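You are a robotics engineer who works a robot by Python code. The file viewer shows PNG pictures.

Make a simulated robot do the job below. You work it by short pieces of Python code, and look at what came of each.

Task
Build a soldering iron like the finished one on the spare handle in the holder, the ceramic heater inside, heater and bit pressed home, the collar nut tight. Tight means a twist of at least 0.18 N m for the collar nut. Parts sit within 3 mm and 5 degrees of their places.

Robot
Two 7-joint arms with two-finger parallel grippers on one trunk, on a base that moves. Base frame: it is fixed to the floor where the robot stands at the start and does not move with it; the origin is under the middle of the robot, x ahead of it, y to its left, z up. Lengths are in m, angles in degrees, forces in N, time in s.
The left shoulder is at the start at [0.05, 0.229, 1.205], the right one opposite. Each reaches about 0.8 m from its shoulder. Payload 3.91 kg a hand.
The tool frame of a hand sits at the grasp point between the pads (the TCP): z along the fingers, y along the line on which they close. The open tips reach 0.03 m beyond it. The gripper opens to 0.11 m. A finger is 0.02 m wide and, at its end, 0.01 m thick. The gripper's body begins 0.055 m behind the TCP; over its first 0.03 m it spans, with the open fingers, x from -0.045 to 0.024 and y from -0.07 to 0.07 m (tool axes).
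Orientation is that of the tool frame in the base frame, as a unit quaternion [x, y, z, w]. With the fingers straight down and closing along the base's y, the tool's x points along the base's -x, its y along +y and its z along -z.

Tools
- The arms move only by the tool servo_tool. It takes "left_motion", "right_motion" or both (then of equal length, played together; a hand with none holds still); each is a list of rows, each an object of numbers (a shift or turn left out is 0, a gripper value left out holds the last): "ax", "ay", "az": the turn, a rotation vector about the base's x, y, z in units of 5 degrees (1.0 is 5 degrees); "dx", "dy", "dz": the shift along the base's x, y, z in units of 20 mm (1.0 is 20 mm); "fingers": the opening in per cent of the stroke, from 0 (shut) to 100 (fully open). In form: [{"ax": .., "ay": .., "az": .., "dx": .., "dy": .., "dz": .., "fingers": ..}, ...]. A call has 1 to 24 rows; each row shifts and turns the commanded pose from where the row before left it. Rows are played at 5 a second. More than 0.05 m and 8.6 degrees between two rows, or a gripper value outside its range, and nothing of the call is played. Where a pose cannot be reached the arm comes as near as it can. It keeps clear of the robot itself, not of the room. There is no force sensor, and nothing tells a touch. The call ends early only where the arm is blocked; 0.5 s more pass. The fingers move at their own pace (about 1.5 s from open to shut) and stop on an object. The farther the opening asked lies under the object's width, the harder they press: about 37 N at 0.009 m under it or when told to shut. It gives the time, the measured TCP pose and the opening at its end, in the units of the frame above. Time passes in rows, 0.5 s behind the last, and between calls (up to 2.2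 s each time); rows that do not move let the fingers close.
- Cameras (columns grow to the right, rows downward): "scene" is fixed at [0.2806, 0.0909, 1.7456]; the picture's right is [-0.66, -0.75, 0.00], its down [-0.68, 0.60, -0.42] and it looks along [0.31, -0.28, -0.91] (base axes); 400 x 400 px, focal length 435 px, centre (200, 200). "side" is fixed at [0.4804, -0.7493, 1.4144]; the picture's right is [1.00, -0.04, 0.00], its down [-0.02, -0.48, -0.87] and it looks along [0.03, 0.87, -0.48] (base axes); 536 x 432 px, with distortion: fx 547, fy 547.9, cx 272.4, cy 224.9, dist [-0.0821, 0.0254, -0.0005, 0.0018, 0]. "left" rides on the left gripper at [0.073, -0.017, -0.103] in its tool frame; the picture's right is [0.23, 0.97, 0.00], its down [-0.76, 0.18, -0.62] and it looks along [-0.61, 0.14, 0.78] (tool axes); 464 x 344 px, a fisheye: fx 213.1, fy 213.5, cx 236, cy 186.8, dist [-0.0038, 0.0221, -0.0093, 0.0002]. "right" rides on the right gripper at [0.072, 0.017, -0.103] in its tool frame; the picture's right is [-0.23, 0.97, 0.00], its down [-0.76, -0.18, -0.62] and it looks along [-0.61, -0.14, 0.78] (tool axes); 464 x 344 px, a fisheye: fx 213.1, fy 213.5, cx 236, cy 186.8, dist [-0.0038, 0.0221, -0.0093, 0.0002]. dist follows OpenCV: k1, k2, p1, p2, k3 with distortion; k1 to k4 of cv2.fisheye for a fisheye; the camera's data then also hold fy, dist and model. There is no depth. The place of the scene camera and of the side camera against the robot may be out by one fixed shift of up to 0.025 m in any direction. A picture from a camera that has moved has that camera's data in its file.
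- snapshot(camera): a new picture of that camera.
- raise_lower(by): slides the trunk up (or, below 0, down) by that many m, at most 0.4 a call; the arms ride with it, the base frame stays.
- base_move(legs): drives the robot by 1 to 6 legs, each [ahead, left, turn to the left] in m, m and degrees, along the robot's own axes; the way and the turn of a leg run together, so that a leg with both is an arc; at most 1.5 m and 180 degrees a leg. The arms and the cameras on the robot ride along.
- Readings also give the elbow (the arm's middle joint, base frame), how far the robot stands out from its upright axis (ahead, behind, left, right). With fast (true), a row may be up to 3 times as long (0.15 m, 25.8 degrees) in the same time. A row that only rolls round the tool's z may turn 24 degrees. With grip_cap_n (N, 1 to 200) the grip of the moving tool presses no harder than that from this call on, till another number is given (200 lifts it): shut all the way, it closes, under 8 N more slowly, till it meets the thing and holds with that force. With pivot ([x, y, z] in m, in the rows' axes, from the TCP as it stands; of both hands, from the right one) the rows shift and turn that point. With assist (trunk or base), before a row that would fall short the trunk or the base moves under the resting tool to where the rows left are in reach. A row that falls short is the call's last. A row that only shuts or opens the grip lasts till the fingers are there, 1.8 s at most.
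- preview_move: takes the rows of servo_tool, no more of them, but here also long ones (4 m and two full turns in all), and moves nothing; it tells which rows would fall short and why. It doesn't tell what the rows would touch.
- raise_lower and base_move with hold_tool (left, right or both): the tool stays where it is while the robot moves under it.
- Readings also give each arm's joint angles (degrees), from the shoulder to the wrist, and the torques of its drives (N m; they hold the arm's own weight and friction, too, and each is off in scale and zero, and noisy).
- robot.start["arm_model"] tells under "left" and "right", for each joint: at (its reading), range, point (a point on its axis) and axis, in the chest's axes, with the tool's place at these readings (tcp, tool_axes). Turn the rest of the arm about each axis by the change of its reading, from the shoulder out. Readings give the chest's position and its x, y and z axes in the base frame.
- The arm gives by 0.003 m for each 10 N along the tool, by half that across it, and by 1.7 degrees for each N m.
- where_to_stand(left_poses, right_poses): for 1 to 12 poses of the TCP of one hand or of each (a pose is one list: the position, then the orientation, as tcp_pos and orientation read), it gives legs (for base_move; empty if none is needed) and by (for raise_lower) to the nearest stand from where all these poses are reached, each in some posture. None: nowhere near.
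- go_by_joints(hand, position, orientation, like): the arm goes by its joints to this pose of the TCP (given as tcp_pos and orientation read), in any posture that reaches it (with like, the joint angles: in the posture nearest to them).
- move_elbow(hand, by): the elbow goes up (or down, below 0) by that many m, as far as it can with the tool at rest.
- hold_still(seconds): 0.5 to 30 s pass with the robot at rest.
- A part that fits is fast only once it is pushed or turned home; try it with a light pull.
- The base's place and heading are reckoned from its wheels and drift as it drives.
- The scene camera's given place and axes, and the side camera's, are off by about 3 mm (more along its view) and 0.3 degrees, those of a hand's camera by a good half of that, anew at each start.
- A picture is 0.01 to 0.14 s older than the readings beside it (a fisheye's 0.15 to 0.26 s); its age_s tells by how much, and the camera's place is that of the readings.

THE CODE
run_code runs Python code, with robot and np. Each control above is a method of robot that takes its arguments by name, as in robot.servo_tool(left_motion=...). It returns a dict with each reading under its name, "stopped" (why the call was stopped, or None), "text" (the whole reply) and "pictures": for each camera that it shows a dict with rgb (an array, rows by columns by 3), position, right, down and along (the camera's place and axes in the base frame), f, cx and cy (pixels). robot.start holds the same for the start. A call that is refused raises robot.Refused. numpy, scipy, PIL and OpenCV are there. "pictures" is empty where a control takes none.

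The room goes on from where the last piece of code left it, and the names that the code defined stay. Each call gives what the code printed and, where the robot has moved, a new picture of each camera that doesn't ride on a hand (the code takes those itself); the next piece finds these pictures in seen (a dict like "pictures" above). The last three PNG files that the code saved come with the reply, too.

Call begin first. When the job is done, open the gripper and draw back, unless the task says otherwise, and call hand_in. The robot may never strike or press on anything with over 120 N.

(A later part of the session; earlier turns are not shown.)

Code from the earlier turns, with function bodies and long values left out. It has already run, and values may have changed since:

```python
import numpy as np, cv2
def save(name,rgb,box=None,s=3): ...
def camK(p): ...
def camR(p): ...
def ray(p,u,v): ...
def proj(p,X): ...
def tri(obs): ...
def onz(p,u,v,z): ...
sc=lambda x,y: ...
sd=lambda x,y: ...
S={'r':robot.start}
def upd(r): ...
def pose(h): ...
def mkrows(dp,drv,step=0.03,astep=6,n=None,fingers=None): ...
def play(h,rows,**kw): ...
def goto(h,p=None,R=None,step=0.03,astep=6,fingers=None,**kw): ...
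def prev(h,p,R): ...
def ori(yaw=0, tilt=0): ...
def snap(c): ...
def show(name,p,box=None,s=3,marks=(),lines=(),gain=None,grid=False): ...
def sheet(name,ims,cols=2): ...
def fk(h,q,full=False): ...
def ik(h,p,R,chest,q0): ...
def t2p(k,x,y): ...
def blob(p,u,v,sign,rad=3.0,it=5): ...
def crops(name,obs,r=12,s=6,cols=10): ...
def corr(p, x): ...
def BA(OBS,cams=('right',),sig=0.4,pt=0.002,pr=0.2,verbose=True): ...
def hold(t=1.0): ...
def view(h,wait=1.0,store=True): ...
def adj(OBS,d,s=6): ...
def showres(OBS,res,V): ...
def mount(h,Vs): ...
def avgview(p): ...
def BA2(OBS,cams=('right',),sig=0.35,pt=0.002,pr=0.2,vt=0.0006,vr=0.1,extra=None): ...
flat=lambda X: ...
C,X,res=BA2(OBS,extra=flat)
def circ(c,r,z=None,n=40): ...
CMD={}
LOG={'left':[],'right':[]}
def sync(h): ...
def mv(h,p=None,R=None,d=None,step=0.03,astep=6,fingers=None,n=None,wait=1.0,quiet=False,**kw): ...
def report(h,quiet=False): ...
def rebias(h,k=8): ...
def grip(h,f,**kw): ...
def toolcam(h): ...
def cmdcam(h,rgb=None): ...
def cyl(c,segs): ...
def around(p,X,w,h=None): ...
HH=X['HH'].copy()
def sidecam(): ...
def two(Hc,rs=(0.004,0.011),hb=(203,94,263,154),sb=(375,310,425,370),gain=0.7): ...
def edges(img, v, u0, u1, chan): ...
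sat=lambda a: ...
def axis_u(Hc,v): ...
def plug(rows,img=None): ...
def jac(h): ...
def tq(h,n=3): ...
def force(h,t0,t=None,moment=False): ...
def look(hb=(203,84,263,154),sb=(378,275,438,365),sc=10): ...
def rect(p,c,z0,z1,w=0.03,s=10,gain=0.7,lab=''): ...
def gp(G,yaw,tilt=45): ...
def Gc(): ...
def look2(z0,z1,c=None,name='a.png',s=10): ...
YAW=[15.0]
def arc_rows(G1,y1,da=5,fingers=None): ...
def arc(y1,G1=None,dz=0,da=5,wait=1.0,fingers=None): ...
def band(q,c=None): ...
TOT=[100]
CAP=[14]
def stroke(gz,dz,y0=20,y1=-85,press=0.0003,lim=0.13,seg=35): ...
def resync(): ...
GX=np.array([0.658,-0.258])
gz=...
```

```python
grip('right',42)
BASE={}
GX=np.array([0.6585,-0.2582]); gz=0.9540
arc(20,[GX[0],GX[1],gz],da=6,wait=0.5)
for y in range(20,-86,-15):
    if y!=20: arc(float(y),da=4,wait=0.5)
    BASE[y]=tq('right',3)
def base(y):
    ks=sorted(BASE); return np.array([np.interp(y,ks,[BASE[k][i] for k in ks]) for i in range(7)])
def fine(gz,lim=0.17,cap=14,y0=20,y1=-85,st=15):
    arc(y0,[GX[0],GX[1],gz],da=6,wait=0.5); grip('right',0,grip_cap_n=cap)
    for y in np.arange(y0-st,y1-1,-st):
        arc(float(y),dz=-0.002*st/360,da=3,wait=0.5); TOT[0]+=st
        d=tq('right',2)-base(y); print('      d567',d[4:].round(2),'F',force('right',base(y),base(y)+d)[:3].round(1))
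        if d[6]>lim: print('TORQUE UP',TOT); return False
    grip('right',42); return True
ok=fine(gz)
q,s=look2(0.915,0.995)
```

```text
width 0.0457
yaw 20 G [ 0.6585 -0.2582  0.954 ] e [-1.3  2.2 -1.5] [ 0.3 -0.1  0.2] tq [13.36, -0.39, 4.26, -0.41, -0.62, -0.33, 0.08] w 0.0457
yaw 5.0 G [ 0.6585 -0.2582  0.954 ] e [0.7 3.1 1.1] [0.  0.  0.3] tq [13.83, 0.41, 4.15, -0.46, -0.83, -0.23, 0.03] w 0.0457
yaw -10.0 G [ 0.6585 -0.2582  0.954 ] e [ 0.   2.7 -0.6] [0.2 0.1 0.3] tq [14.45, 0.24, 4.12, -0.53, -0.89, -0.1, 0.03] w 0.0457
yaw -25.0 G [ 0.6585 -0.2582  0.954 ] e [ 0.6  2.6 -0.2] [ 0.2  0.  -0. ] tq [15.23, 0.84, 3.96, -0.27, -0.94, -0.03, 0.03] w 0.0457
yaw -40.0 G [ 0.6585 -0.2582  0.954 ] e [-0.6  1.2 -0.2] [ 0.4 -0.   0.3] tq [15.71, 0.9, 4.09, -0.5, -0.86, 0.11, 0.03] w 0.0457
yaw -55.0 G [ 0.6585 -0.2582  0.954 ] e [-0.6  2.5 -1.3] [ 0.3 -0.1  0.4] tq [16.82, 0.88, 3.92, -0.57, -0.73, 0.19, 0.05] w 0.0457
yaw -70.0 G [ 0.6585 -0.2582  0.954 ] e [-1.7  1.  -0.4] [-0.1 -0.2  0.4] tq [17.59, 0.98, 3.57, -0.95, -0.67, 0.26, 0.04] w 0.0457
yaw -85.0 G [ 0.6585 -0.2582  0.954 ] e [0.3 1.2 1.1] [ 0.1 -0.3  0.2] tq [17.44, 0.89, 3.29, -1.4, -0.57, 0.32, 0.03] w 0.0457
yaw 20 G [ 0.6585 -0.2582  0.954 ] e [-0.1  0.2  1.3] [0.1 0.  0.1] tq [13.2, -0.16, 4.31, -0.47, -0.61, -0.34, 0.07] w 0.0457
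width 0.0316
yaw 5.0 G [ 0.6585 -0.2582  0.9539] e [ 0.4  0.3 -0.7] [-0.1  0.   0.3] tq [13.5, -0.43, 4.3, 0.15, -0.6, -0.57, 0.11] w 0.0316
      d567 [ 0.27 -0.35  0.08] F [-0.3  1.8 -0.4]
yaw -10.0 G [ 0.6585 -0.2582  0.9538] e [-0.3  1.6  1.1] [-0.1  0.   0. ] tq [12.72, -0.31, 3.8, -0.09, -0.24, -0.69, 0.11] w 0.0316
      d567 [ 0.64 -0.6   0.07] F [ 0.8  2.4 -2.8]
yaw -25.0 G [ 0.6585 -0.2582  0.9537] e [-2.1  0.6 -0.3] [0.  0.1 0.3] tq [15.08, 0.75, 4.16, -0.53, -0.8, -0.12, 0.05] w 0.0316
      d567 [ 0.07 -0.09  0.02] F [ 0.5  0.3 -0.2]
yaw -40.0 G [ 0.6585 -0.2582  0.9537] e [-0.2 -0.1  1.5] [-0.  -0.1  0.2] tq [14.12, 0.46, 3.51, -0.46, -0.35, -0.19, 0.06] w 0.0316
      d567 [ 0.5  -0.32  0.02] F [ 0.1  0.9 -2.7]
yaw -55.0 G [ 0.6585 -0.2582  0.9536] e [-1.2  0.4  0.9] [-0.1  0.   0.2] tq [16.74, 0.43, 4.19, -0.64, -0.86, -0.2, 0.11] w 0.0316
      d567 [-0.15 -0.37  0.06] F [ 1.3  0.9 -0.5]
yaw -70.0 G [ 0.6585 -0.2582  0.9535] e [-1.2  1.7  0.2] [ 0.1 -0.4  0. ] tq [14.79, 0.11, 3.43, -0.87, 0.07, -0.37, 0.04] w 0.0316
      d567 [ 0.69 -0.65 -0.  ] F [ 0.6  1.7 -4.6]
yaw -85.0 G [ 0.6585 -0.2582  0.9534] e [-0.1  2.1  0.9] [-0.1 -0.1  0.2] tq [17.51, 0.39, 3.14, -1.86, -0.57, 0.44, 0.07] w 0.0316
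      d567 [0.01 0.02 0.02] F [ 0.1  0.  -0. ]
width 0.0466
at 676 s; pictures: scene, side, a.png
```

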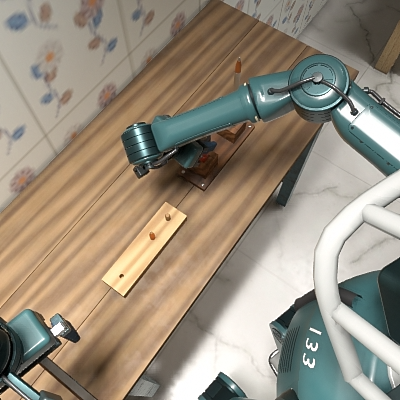

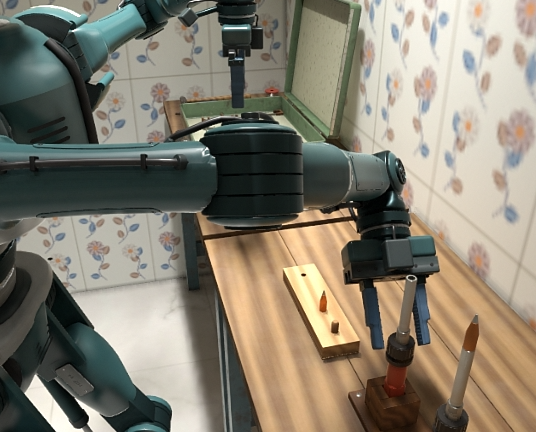

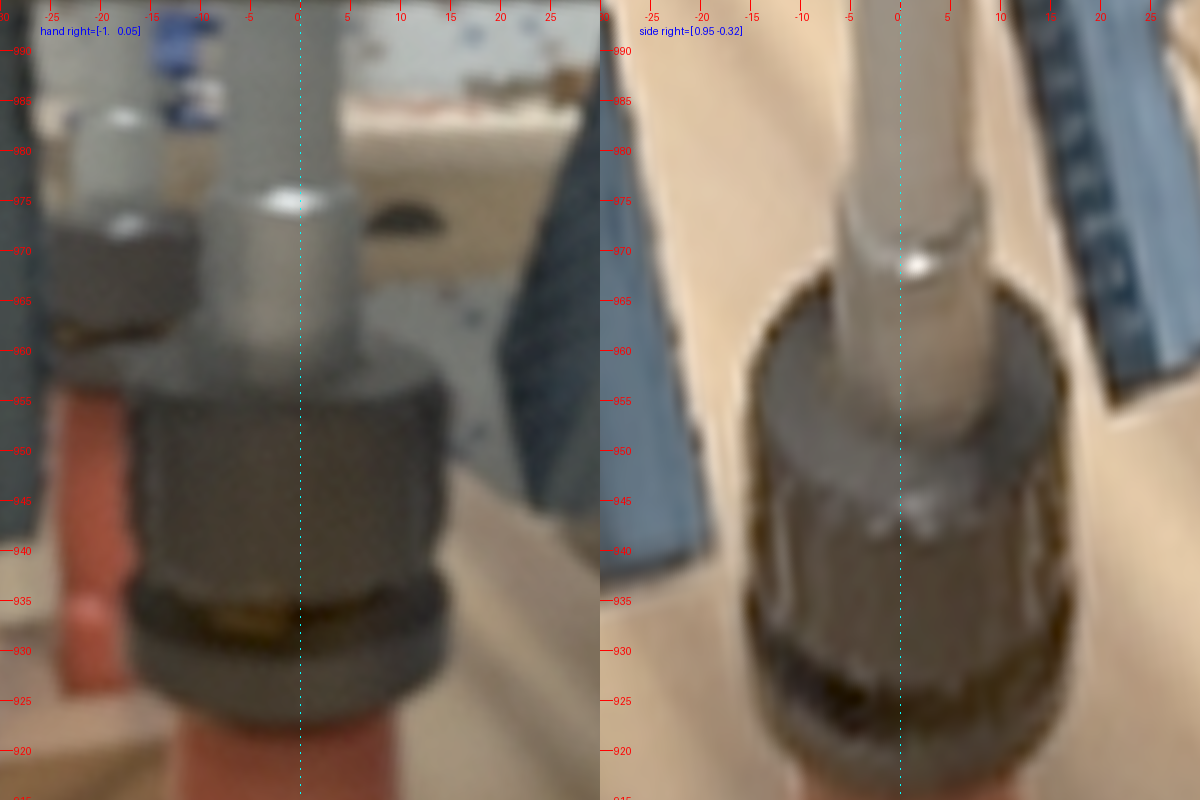

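```python
gz=0.9535
ok=fine(gz,lim=0.15)
q,s=look2(0.915,0.995)
```

```text
yaw 20 G [ 0.6585 -0.2582  0.9535] e [-0.2  0.2  1.1] [0.1 0.  0.1] tq [13.34, -0.44, 4.27, -0.48, -0.62, -0.33, 0.07] w 0.0466
width 0.0307
yaw 5.0 G [ 0.6585 -0.2582  0.9534] e [-0.6  0.6  0.8] [0.1 0.  0. ] tq [13.54, 0.29, 4.33, -0.51, -0.91, -0.26, 0.04] w 0.0303
      d567 [-0.06 -0.02  0.01] F [ 0.4  0.4 -0.2]
yaw -10.0 G [ 0.6585 -0.2582  0.9533] e [-0.7 -0.4  0.7] [-0.   0.  -0.2] tq [14.6, 0.19, 4.11, -0.51, -0.97, -0.12, 0.03] w 0.0303
      d567 [-0.03 -0.03 -0.01] F [ 0.4  0.1 -0. ]
yaw -25.0 G [ 0.6585 -0.2582  0.9533] e [-1.3  0.   1.9] [ 0.  -0.   0.1] tq [15.12, 0.6, 4.15, -0.44, -0.94, 0.02, 0.1] w 0.0303
      d567 [-0.01 -0.02  0.04] F [ 0.1  0.2 -0.1]
yaw -40.0 G [ 0.6585 -0.2582  0.9532] e [-1.1  1.  -0.7] [-0.   0.1  0.1] tq [15.74, 0.69, 4.01, -0.51, -0.78, -0.03, 0.04] w 0.0303
      d567 [ 0.03 -0.14  0.01] F [ 0.1  0.3 -0.4]
yaw -55.0 G [ 0.6585 -0.2582  0.9531] e [-1.7  2.4  0.8] [0.1 0.  0.1] tq [16.92, 0.41, 4.14, -0.61, -0.89, 0.0, 0.1] w 0.0303
      d567 [-0.15 -0.15  0.04] F [0.8 0.6 0.2]
yaw -70.0 G [ 0.6585 -0.2582  0.953 ] e [-0.2  0.3  0.4] [-0.1 -0.1 -0.2] tq [16.24, -0.53, 3.97, -1.21, -0.66, -0.62, 0.17] w 0.0303
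      d567 [-0.01 -0.9   0.12] F [ 3.1  3.1 -3.3]
yaw -85.0 G [ 0.6585 -0.2582  0.9529] e [-1.2  1.  -0.3] [-0.  -0.1  0. ] tq [18.04, -0.15, 3.55, -2.0, -0.71, -0.32, 0.18] w 0.0308
      d567 [-0.18 -0.64  0.15] F [ 3.2  2.1 -1.3]
width 0.046
at 703 s; pictures: scene, side, a.png
```

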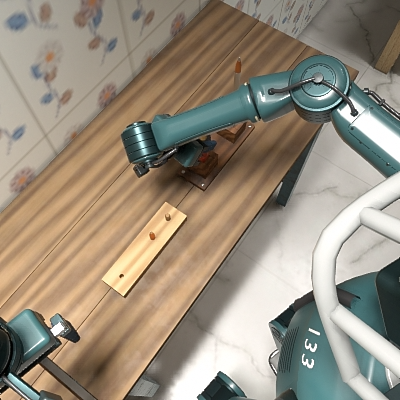

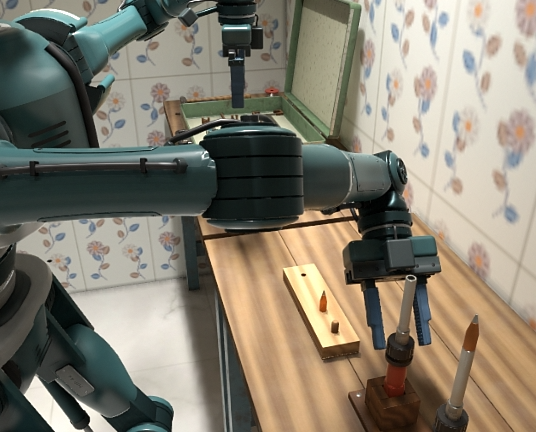

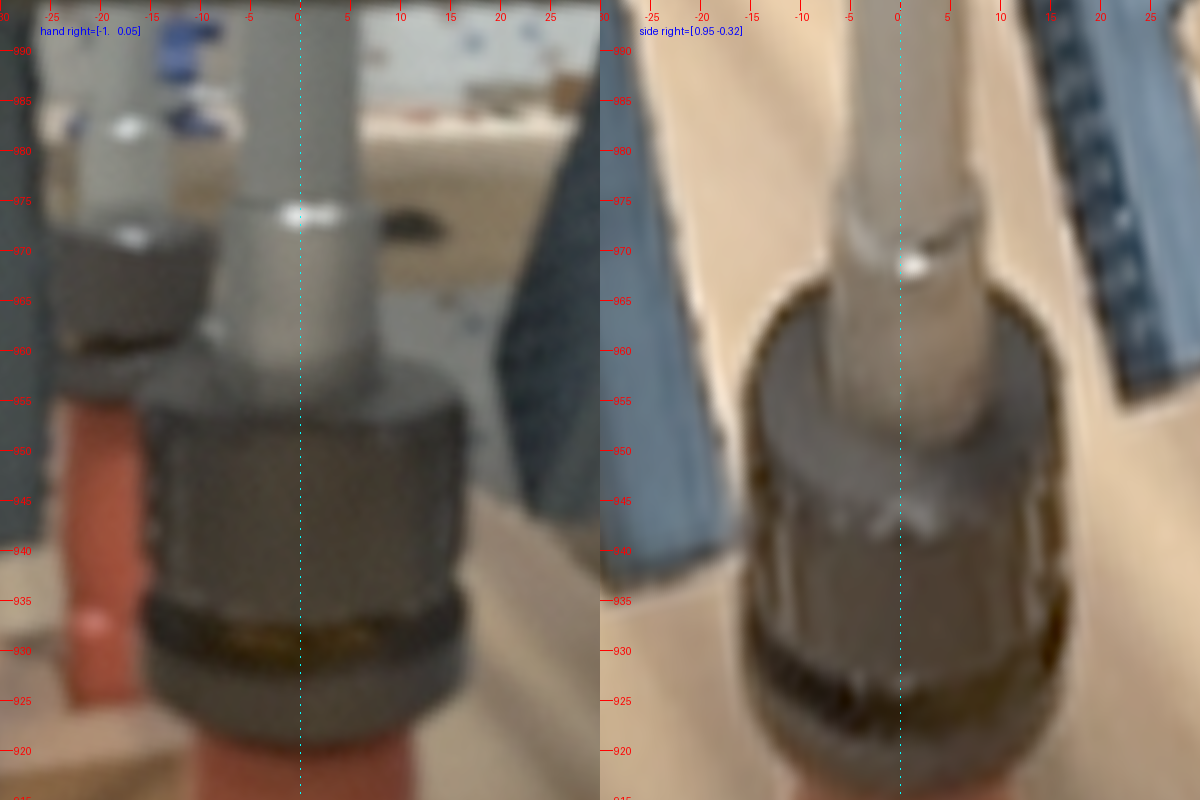

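```python
def meas(y,n=3):
    d=tq('right',n)-base(y); res=d[6]+0.17*d[5]+0.12*d[4]
    print('      d567',d[4:].round(2),'F',force('right',base(y),base(y)+d)[:3].round(1),'Mz raw %.2f corr %.2f'%(d[6]/0.707,res/0.707)); return d[6]/0.707,res/0.707
arc(20,[GX[0],GX[1],0.9530],da=6,wait=0.5); grip('right',0,grip_cap_n=14); meas(20)
for y in np.arange(12.5,-86,-7.5):
    arc(float(y),dz=-0.002*7.5/360,da=2.5,wait=0.5); TOT[0]+=7.5
    a,b=meas(y)
    if min(a,b)>0.16: print('UP',TOT); break
q,s=look2(0.915,0.995)
```

```text
yaw 20 G [ 0.6585 -0.2582  0.953 ] e [-0.6  0.5  2.5] [ 0.1  0.1 -0.1] tq [13.5, -0.29, 4.19, -0.45, -0.62, -0.37, 0.08] w 0.046
width 0.0317
      d567 [ 0.02 -0.13 -0.02] F [ 0.6  0.4 -0.5] Mz raw -0.02 corr -0.05
yaw 12.5 G [ 0.6585 -0.2582  0.953 ] e [1.1 0.1 1.8] [0.1 0.2 0.1] tq [13.62, 0.25, 4.29, -0.32, -0.71, -0.41, 0.03] w 0.031
      d567 [ 0.   -0.07 -0.  ] F [ 0.  -0.   0.1] Mz raw -0.01 corr -0.02
yaw 5.0 G [ 0.6585 -0.2582  0.9529] e [-2.5  0.8  1.5] [-0.   0.   0.2] tq [13.63, 0.31, 4.18, -0.28, -0.71, -0.54, 0.07] w 0.0307
      d567 [ 0.08 -0.2   0.03] F [ 0.1  0.5 -0.3] Mz raw 0.04 corr 0.01
yaw -2.5 G [ 0.6585 -0.2582  0.9529] e [0.1 1.7 1.4] [0.  0.3 0.4] tq [13.49, -0.22, 4.12, -0.11, -0.54, -0.25, 0.22] w 0.0313
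      d567 [ 0.3  -0.14  0.15] F [-0.5  1.4 -0.4] Mz raw 0.22 corr 0.23
UP [np.float64(1487.5)]
at 719 s; pictures: scene, side, a.png
```

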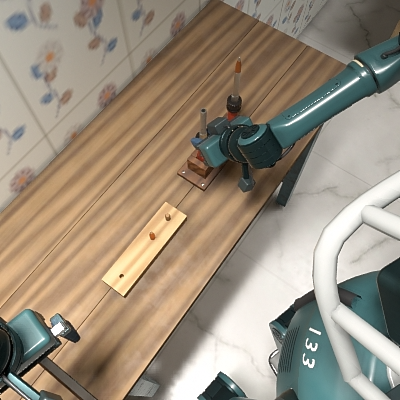

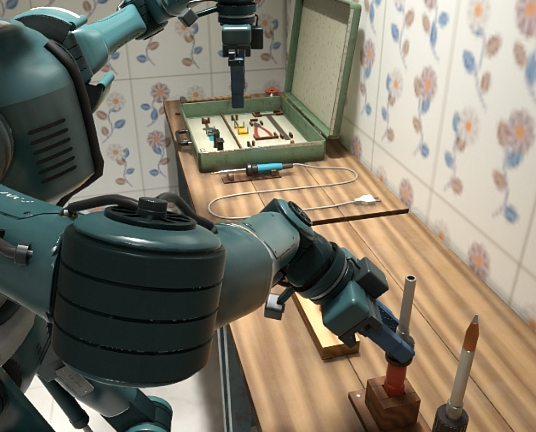

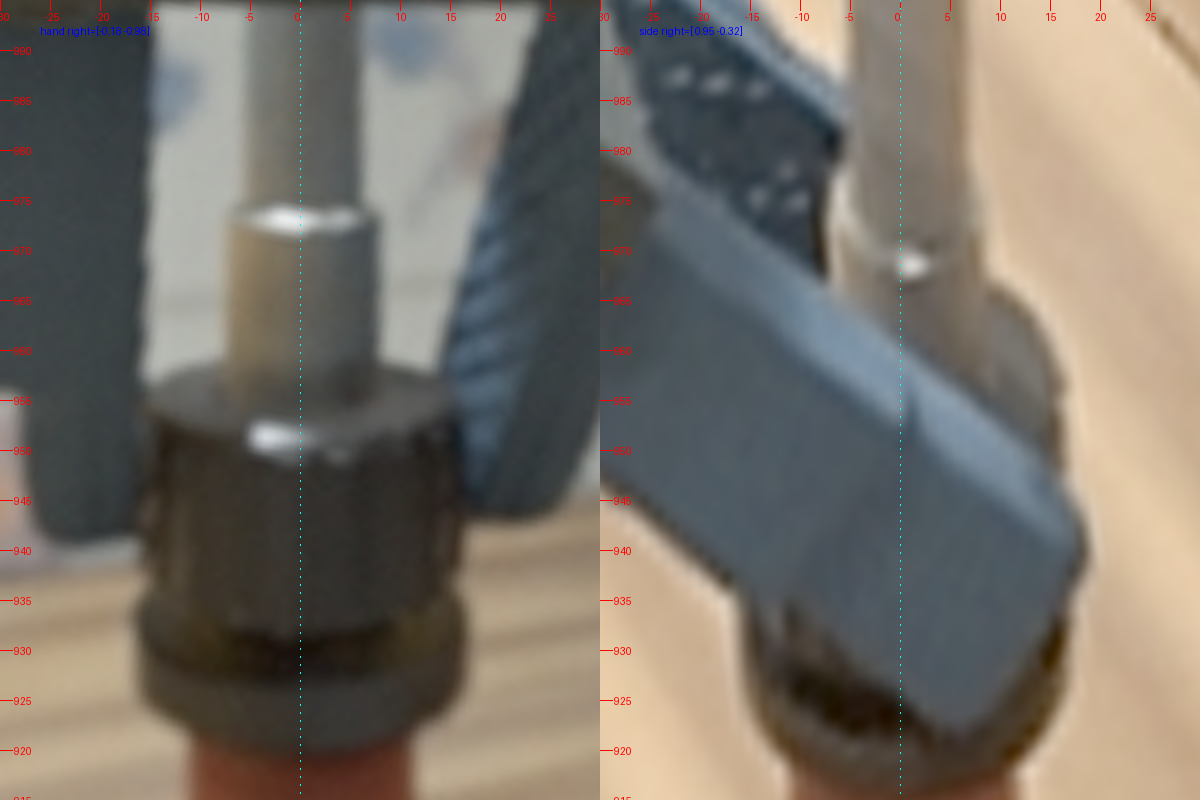

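```python
meas(YAW[0],4)
for i in range(8):
    y=YAW[0]-1.5; arc(y,da=0.75,wait=0.5); TOT[0]+=1.5
    a,b=meas(y,4)
    if min(a,b)>0.33: print('reached'); break
q,s=look2(0.915,0.995)
```

```text
d567 [ 0.24 -0.23  0.12] F [-0.3  1.4 -0.4] Mz raw 0.17 corr 0.16
yaw -4.0 G [ 0.6585 -0.2582  0.9529] e [ 1.3 -0.8  0.9] [-0.1 -0.1  0.3] tq [13.86, -0.65, 4.72, -0.39, -0.91, -0.52, 0.25] w 0.0311
      d567 [-0.11 -0.44  0.17] F [ 1.4  2.8 -1.1] Mz raw 0.24 corr 0.11
yaw -5.5 G [ 0.6585 -0.2582  0.9529] e [ 1.3 -1.   0.9] [0.2 0.  0.5] tq [13.87, 0.28, 4.41, -0.07, -0.91, -0.3, 0.26] w 0.031
      d567 [ 0.05 -0.06  0.14] F [ 0.   0.9 -0.2] Mz raw 0.19 corr 0.19
yaw -7.0 G [ 0.6585 -0.2582  0.9529] e [ 1.3 -0.1  1.5] [-0.  -0.   0.2] tq [13.98, -0.25, 4.26, -0.36, -0.69, -0.1, 0.19] w 0.0315
      d567 [ 0.18 -0.05  0.12] F [-0.2  1.  -0. ] Mz raw 0.17 corr 0.19
yaw -8.5 G [ 0.6585 -0.2582  0.9529] e [ 1.1 -0.1  1.6] [0.1 0.2 0.5] tq [13.63, -0.66, 4.35, 0.19, -0.41, -0.44, 0.21] w 0.0315
      d567 [ 0.46 -0.37  0.14] F [-0.7  2.3 -0.4] Mz raw 0.20 corr 0.19
yaw -10.0 G [ 0.6585 -0.2582  0.9529] e [0.  0.5 0.7] [-0.1  0.2  0.4] tq [13.77, -0.34, 4.41, -0.26, -0.61, -0.2, 0.19] w 0.0315
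      d567 [ 0.24 -0.12  0.1 ] F [-0.3  1.4 -0.2] Mz raw 0.15 corr 0.16
yaw -11.5 G [ 0.6585 -0.2582  0.9529] e [0.1 0.5 1.3] [-0.2  0.1  0.2] tq [13.4, -0.73, 4.33, 0.04, -0.44, -0.35, 0.19] w 0.0312
      d567 [ 0.45 -0.33  0.11] F [-0.7  2.2 -0.6] Mz raw 0.16 corr 0.16
yaw -13.0 G [ 0.6585 -0.2582  0.9529] e [-0.1  0.4  1.1] [ 0.1 -0.2  0.1] tq [12.44, -0.49, 3.63, 0.0, -0.08, -0.35, 0.19] w 0.0312
      d567 [ 0.79 -0.31  0.12] F [-0.4  2.  -2.2] Mz raw 0.17 corr 0.23
yaw -14.5 G [ 0.6585 -0.2582  0.9529] e [0.9 0.4 1.9] [ 0.1 -0.2  0.5] tq [13.86, -0.16, 4.31, -0.38, -0.53, -0.12, 0.17] w 0.0315
      d567 [ 0.24 -0.06  0.09] F [-0.3  1.1 -0.2] Mz raw 0.13 corr 0.15
at 742 s; pictures: scene, side, a.png
```

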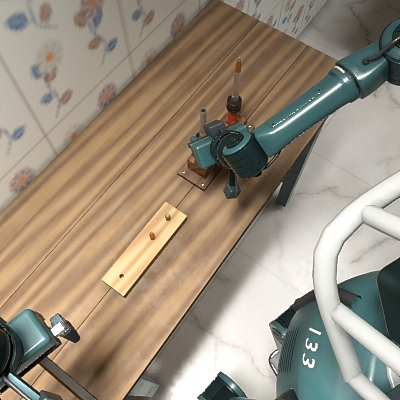

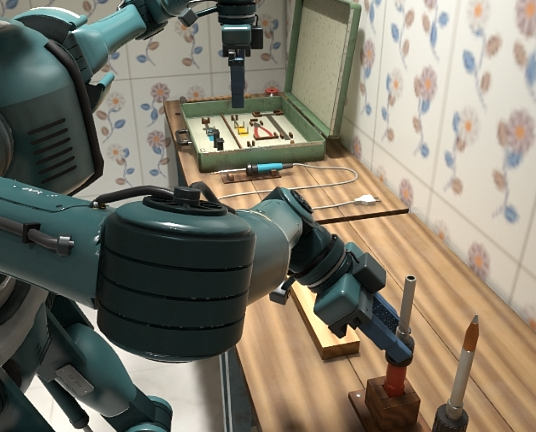

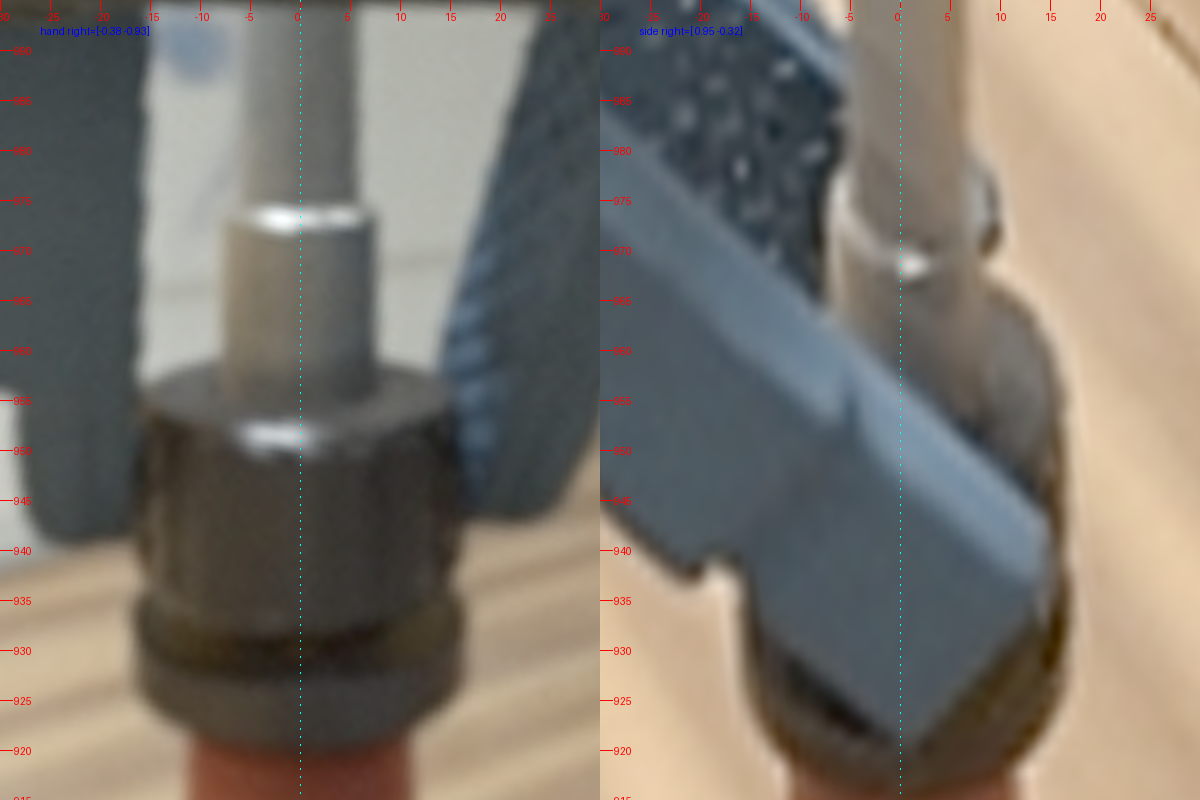

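```python
grip('right',0,grip_cap_n=26); meas(YAW[0],3)
for i in range(8):
    y=YAW[0]-1.5; arc(y,da=0.75,wait=0); TOT[0]+=1.5
    a,b=meas(y,3)
    if min(a,b)>0.32: print('reached'); break
q,s=look2(0.915,0.995)
```

```text
width 0.0312
      d567 [ 0.51 -0.32  0.09] F [-0.7  2.  -0.9] Mz raw 0.12 corr 0.13
yaw -16.0 G [ 0.6585 -0.2582  0.9529] e [0.9 0.3 1.9] [ 0.1 -0.2  0.7] tq [13.73, -0.07, 4.39, -0.63, -0.52, 0.0, 0.25] w 0.0312
      d567 [0.23 0.05 0.17] F [-0.   1.1 -0.3] Mz raw 0.23 corr 0.28
yaw -17.5 G [ 0.6585 -0.2582  0.9529] e [-0.9 -1.5  1.8] [ 0.1 -0.2  0.7] tq [14.23, -0.26, 4.57, -0.69, -0.73, -0.15, 0.26] w 0.0312
      d567 [ 0.1  -0.06  0.18] F [ 0.3  1.5 -0.1] Mz raw 0.25 corr 0.25
yaw -19.0 G [ 0.6585 -0.2582  0.9529] e [-1.  -1.5  1.8] [ 0.1 -0.   0.6] tq [14.03, -0.33, 4.5, 0.13, -0.76, -0.09, 0.25] w 0.0312
      d567 [ 0.31 -0.17  0.17] F [-1.   2.1 -0.2] Mz raw 0.25 corr 0.26
yaw -20.5 G [ 0.6585 -0.2582  0.9529] e [ 0.9 -0.3  0.7] [ 0.1 -0.   0.6] tq [13.89, 0.01, 4.45, -0.49, -0.46, -0.09, 0.26] w 0.0312
      d567 [ 0.31 -0.05  0.18] F [-0.   1.5 -0.2] Mz raw 0.25 corr 0.29
yaw -22.0 G [ 0.6585 -0.2582  0.9529] e [1.2 0.6 1.7] [0.1 0.1 1. ] tq [14.2, 0.03, 4.51, -0.59, -0.62, -0.09, 0.26] w 0.0312
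      d567 [ 0.2  -0.05  0.19] F [ 0.1  1.5 -0.2] Mz raw 0.26 corr 0.28
yaw -23.5 G [ 0.6585 -0.2582  0.9529] e [1.4 0.6 1.7] [0.1 0.1 0.9] tq [14.28, 0.01, 4.56, -0.72, -0.59, 0.06, 0.25] w 0.0312
      d567 [0.24 0.02 0.18] F [0.1 1.3 0.1] Mz raw 0.25 corr 0.30
yaw -25.0 G [ 0.6585 -0.2582  0.9529] e [ 1.  -1.   1.4] [-0.  -0.   0.2] tq [13.79, -0.12, 4.33, -0.23, -0.17, -0.05, 0.26] w 0.0312
      d567 [ 0.71 -0.11  0.19] F [-1.3  2.  -0.5] Mz raw 0.26 corr 0.36
yaw -26.5 G [ 0.6585 -0.2582  0.9529] e [ 1.1 -1.1  1.5] [0.2 0.4 0.6] tq [14.17, -0.12, 4.33, -0.52, -0.45, 0.0, 0.3] w 0.0313
      d567 [ 0.34 -0.02  0.22] F [-0.3  1.4 -0.3] Mz raw 0.31 corr 0.36
at 757 s; pictures: scene, side, a.png
```

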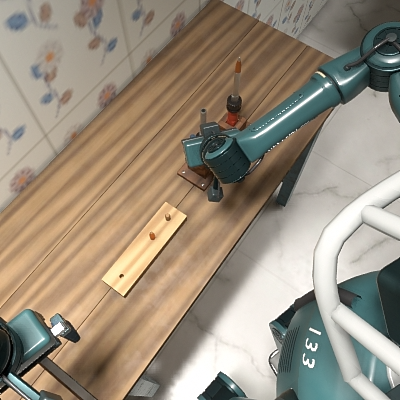

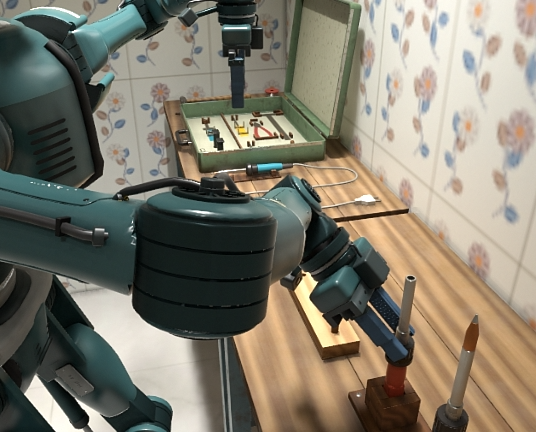

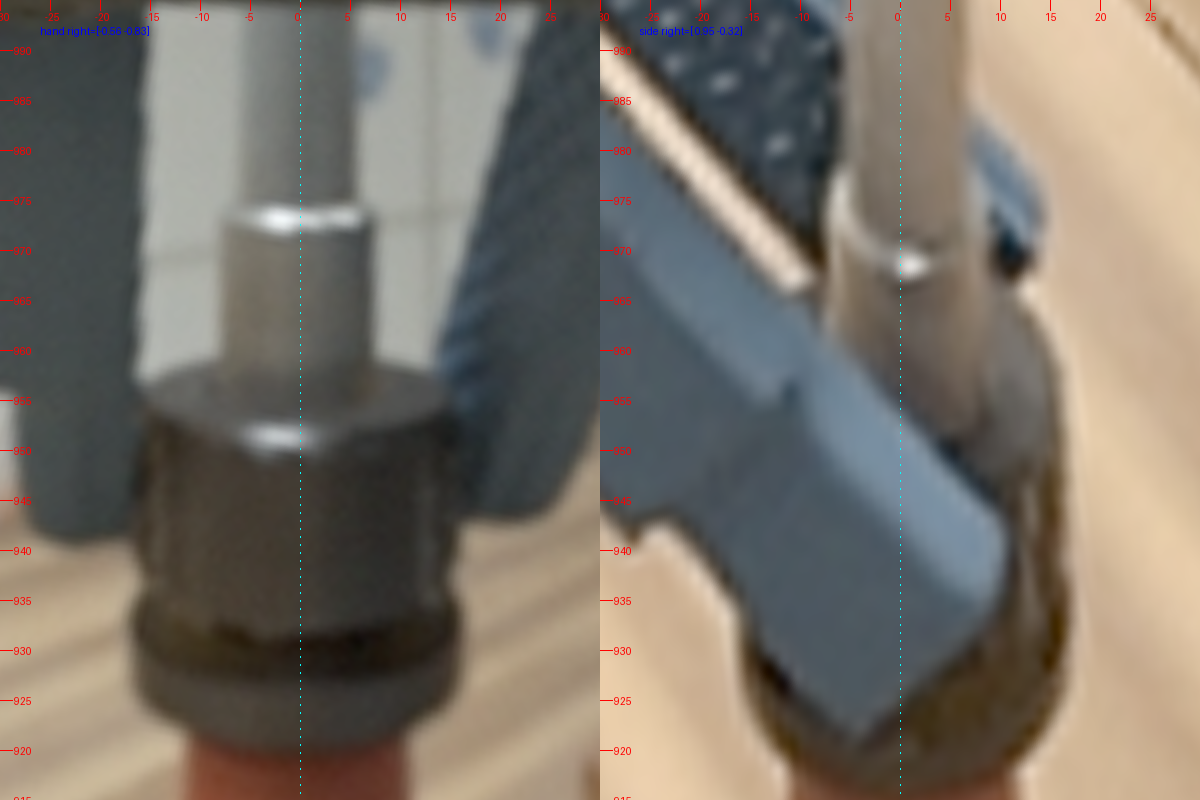

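```python
for i in range(4):
    y=YAW[0]-1.5; arc(y,da=0.75,wait=0); TOT[0]+=1.5
    a,b=meas(y,3)
    if min(a,b)>0.36: print('reached'); break
t1=tq('right',5); grip('right',45); t0=tq('right',5); d=t1-t0
print('loaded-free',d.round(3),'Mz from wrist roll',round(d[6]/0.707,3),'full wrench',force('right',t0,t1,True).round(2))
q,s=look2(0.915,0.995)
```

```text
yaw -28.0 G [ 0.6585 -0.2582  0.9529] e [1.4 0.3 1.7] [0.  0.1 0.5] tq [14.2, 0.13, 4.29, -0.81, -0.45, 0.02, 0.24] w 0.0313
      d567 [ 0.32 -0.02  0.18] F [-0.   1.3 -0.4] Mz raw 0.25 corr 0.30
yaw -29.5 G [ 0.6585 -0.2582  0.9529] e [1.5 0.3 1.6] [-0.   0.1  0.5] tq [13.36, -0.11, 4.19, -0.63, -0.19, -0.3, 0.27] w 0.0313
      d567 [ 0.64 -0.32  0.19] F [ 0.6  2.2 -2.4] Mz raw 0.28 corr 0.31
yaw -31.0 G [ 0.6585 -0.2582  0.9529] e [ 0.2 -0.3  1.2] [ 0.2 -0.2  0.5] tq [12.88, -0.48, 4.08, -0.34, 0.17, -0.23, 0.25] w 0.0313
      d567 [ 1.04 -0.34  0.18] F [-0.7  2.6 -2.4] Mz raw 0.26 corr 0.35
yaw -32.5 G [ 0.6585 -0.2582  0.9529] e [ 0.1 -0.3  1.2] [-0.  -0.3  0.5] tq [14.64, 0.16, 4.44, -0.84, -0.55, 0.02, 0.24] w 0.0313
      d567 [ 0.15 -0.01  0.17] F [ 0.4  1.2 -0.2] Mz raw 0.25 corr 0.27
width 0.0493
loaded-free [ 0.058 -0.37   0.22  -0.122 -0.032 -0.04   0.11 ] Mz from wrist roll 0.156 full wrench [ 0.65  1.44 -0.21 -0.12 -0.   -0.25]
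at 770 s; pictures: scene, side, a.png
```

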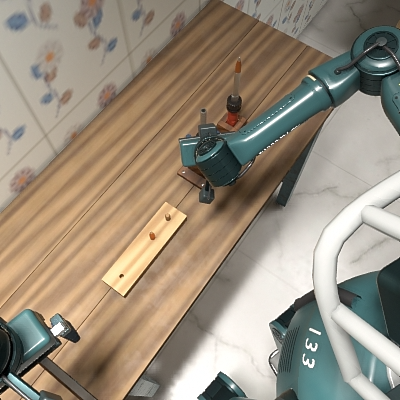

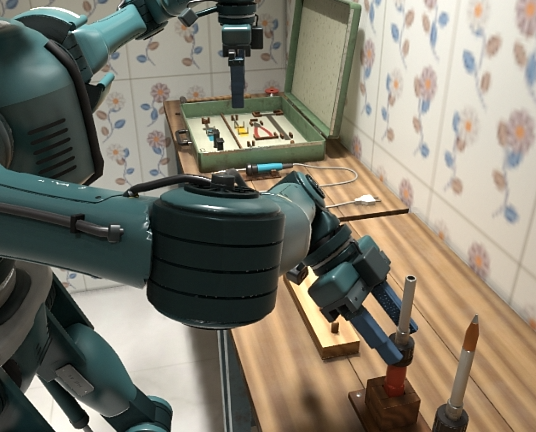

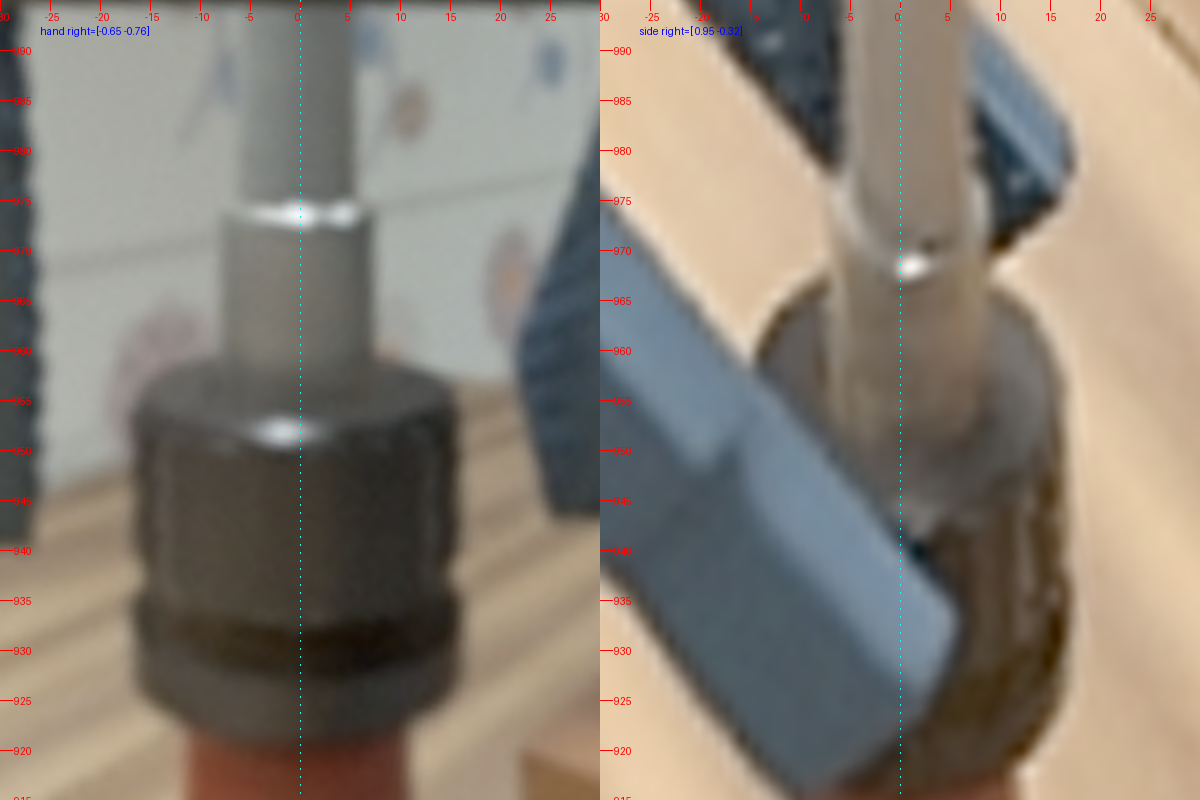

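```python
p,R=CMD['right']
mv('right',p-R.apply([0,0,0.015])+R.apply([0.0,0,0]),step=0.005)
p,R=CMD['right']; back=-R.apply([0,0,1]); back[2]=0; back/=np.linalg.norm(back)
mv('right',p+0.06*back+[0,0,0.02],step=0.015)
BT=X['BT'].copy()
mv('right',[0.58,-0.10,1.03],ori(0,20))
mv('right',[BT[0],BT[1],0.96],ori(0,0),fingers=28)
resync()
mv('right',[BT[0],BT[1],0.925],ori(0,0),step=0.012)
q=cmdcam('right'); s=sidecam()
sheet('a.png',[show(None,q,around(q,BT-[0,0,.02],35,40),9,grid=True,gain=0.7,lines=cyl(BT,[(0.001,0.8846),(0.0055,0.864),(0.0055,0.846)])),rect(s,BT,0.83,0.91,s=9)])
```

```text
right cmd [ 0.6352 -0.2434  0.9805] read-cmd mm [0.8 0.4 1.6] deg [ 0.13 -0.1   0.25] w 0.0493 tq [15.13, 0.56, 4.05, -0.62, -0.87, 0.1, 0.04]
right cmd [ 0.5846 -0.2111  1.0005] read-cmd mm [ 1.  -0.1  1.2] deg [ 0.13 -0.1   0.25] w 0.0493 tq [14.19, 0.72, 3.89, -0.53, -0.77, 0.17, 0.07]
right cmd [ 0.58 -0.1   1.03] read-cmd mm [-0.5  0.8  0.5] deg [ 0.17 -0.28 -0.32] w 0.0493 tq [15.04, 0.83, 4.47, -0.9, -0.44, -0.26, 0.04]
right cmd [ 0.5913 -0.0528  0.96  ] read-cmd mm [ 1.4 -0.5 -0.8] deg [ 0.11  0.   -0.11] w 0.0301 tq [16.94, 0.52, 4.25, -0.46, 0.07, -0.25, 0.03]
bias [ 1.68 -0.24  0.65  0.11  0.   -0.11] std [0.62 0.52 0.46 0.   0.   0.  ]
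right cmd [ 0.5913 -0.0528  0.925 ] read-cmd mm [-3.6  1.2 -0.2] deg [ 0.11  0.   -0.11] w 0.0301 tq [16.73, 0.07, 4.11, -0.15, 0.07, -0.25, 0.05]
at 785 s; pictures: scene, side, a.png
```

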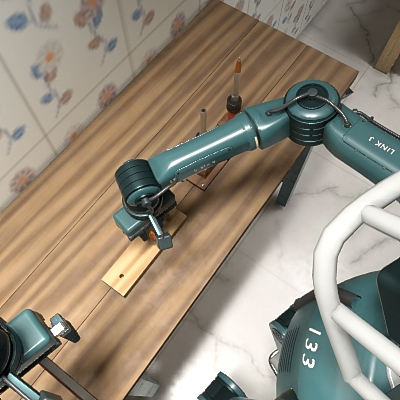

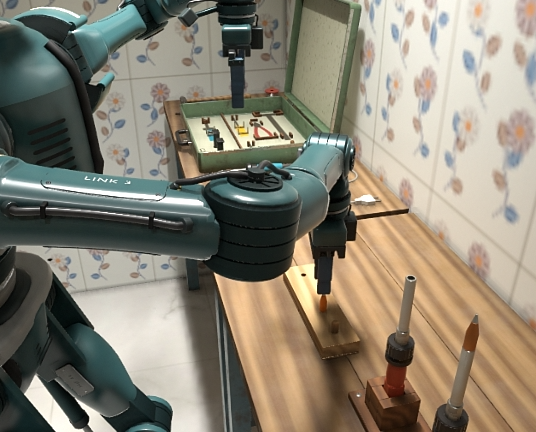

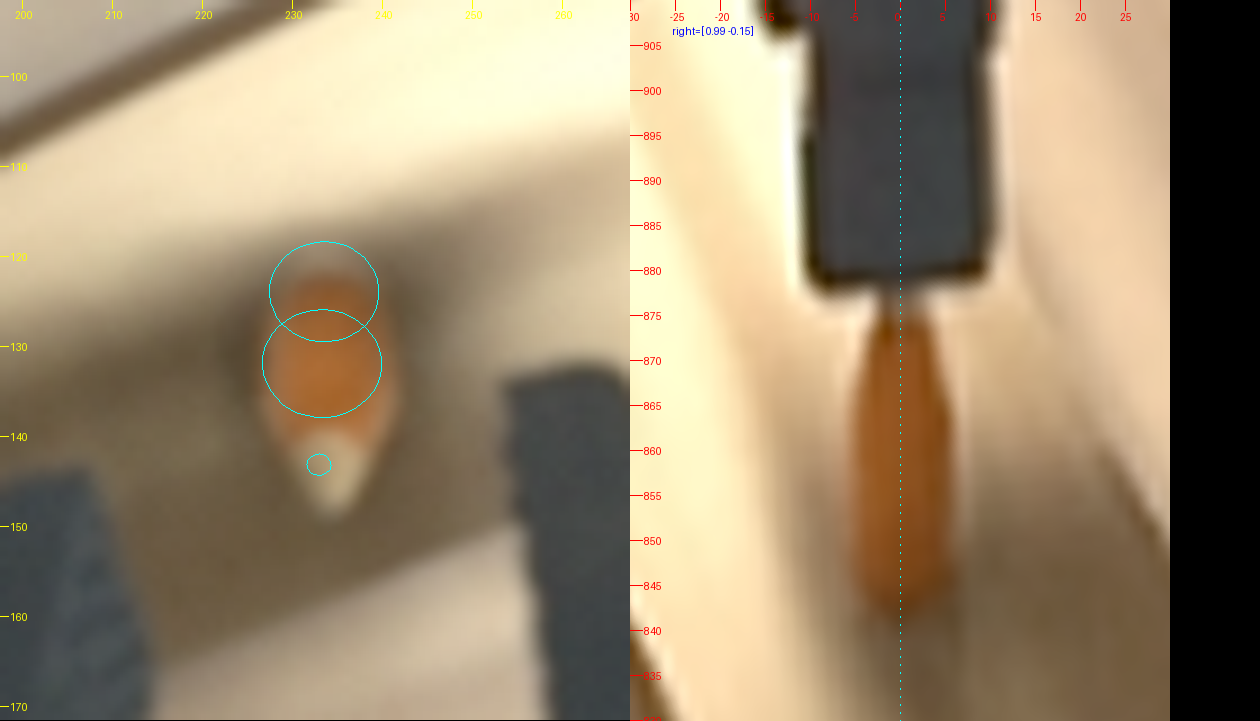

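```python
mv('right',d=[0.003,0.0004,-0.03],step=0.008)
def bitlook():
    q=cmdcam('right'); s=sidecam(); pp=CMD['right'][0]
    sheet('a.png',[show(None,q,(198,115,268,195),9,grid=True,gain=0.6,lines=cyl(pp,[(0.001,0.8846),(0.0055,0.864),(0.0055,0.846)])),rect(s,BT,0.83,0.91,s=9)])
t0=tq('right',2)
mv('right',d=[0,0,-0.0145],step=0.004); print(force('right',t0).round(2)); bitlook()
```

```text
right cmd [ 0.5943 -0.0524  0.895 ] read-cmd mm [-3.1  1.7  2.5] deg [ 0.11  0.   -0.11] w 0.0301 tq [16.52, -0.13, 4.01, -0.11, 0.06, -0.24, 0.04]
right cmd [ 0.5943 -0.0524  0.8805] read-cmd mm [-1.8  0.2  1.7] deg [ 0.11  0.   -0.11] w 0.0301 tq [16.68, -0.21, 4.06, -0.17, 0.07, -0.25, 0.03]
[ 0.12  0.14 -0.1  -0.02  0.02  0.01]
at 791 s; pictures: scene, side, a.png
```

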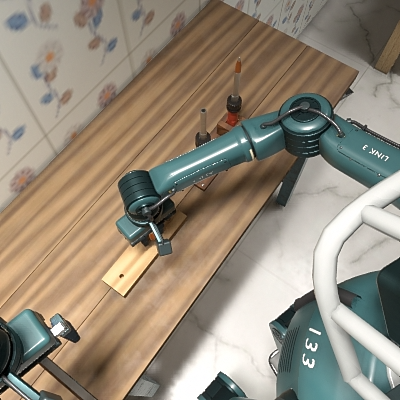

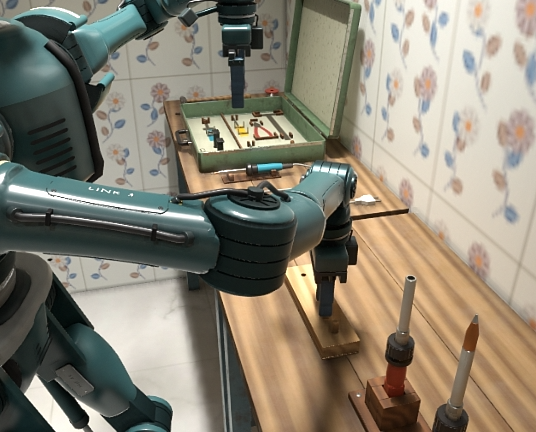

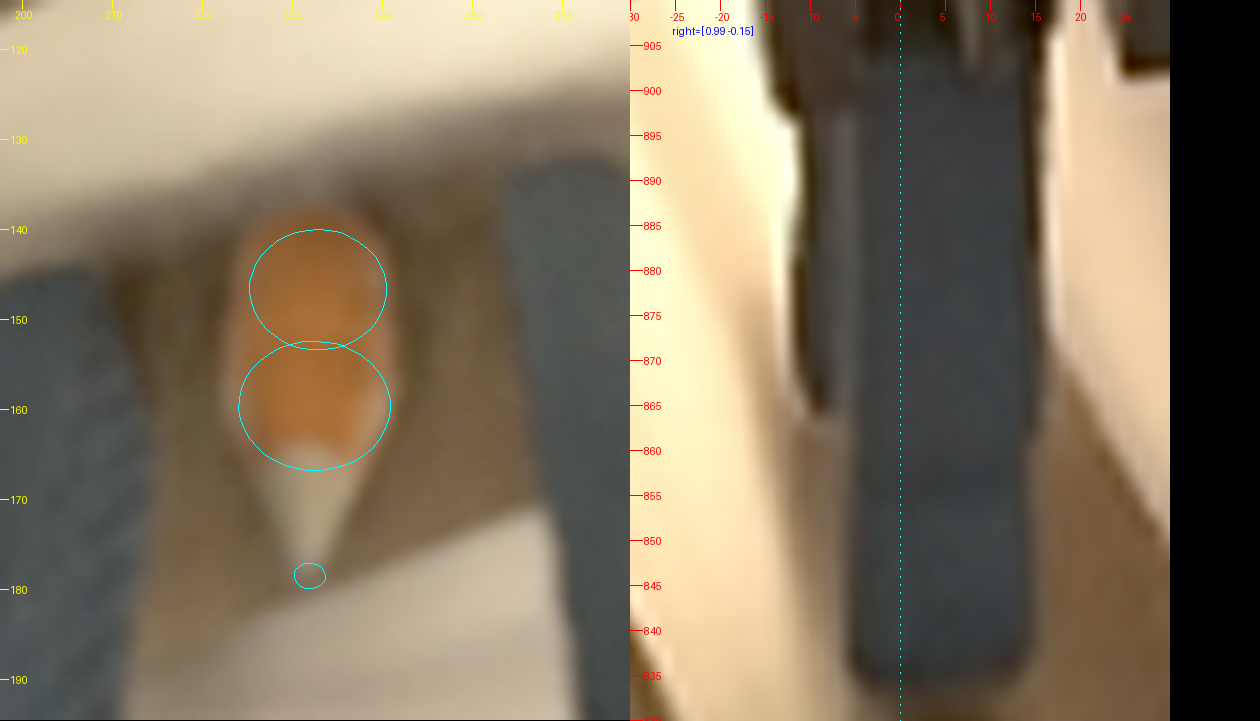

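```python
mv('right',d=[-0.0005,-0.0003,-0.002],step=0.001); print(force('right',t0).round(2))
grip('right',16,grip_cap_n=35); grip('right',0,grip_cap_n=35); report('right'); print(force('right',t0).round(2))
mv('right',d=[0,0,0.02],step=0.003)
mv('right',d=[0,0,0.04],step=0.01)
s1=sidecam(); rect(s1,BT,0.86,0.94,s=9).save('b.png')
mv('right',[0.594,-0.06,1.125])
mv('right',[0.660,-0.258,1.125])
mv('right',[0.660,-0.258,1.105],step=0.005)
q=cmdcam('right'); s=sidecam()
sheet('a.png',[show(None,q,(203,105,263,175),11,grid=True,gain=0.6),rect(s,HH,1.02,1.097,gain=0.6)])
```

```text
right cmd [ 0.5938 -0.0527  0.8785] read-cmd mm [-2.3  0.2  0.2] deg [ 0.11  0.   -0.11] w 0.0301 tq [16.65, -0.15, 3.92, 0.04, 0.07, -0.24, 0.04]
[-0.09  0.   -0.24 -0.01 -0.02  0.  ]
width 0.0174
width 0.0106
right cmd [ 0.5938 -0.0527  0.8785] read-cmd mm [-2.2  0.1  0.2] deg [ 0.11  0.   -0.11] w 0.0106 tq [16.45, -0.32, 3.97, 0.0, 0.05, -0.23, 0.04]
[-0.15  0.12 -0.25 -0.03 -0.02  0.01]
right cmd [ 0.5938 -0.0527  0.8985] read-cmd mm [-1.1  0.6  1.2] deg [ 0.11  0.   -0.11] w 0.0106 tq [16.68, -0.35, 4.13, -0.08, 0.07, -0.24, 0.05]
right cmd [ 0.5938 -0.0527  0.9385] read-cmd mm [-3.9  1.1 -0.6] deg [ 0.11  0.   -0.11] w 0.0106 tq [16.59, -0.07, 4.2, -0.22, 0.07, -0.27, 0.05]
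right cmd [ 0.594 -0.06   1.125] read-cmd mm [-0.5  2.1  0. ] deg [ 0.11  0.   -0.11] w 0.0106 tq [16.66, 1.44, 4.02, -1.13, 0.07, -0.25, 0.04]
right cmd [ 0.66  -0.258  1.125] read-cmd mm [-1.9 -1.1 -0.2] deg [ 0.11  0.   -0.11] w 0.0106 tq [17.31, 0.27, 4.13, -0.79, 0.07, -0.23, 0.02]
right cmd [ 0.66  -0.258  1.105] read-cmd mm [-2.8 -0.9  1.2] deg [ 0.11  0.   -0.11] w 0.0106 tq [17.54, 0.28, 4.3, -0.85, 0.06, -0.23, 0.04]
at 811 s; pictures: scene, side, b.png, a.png
```

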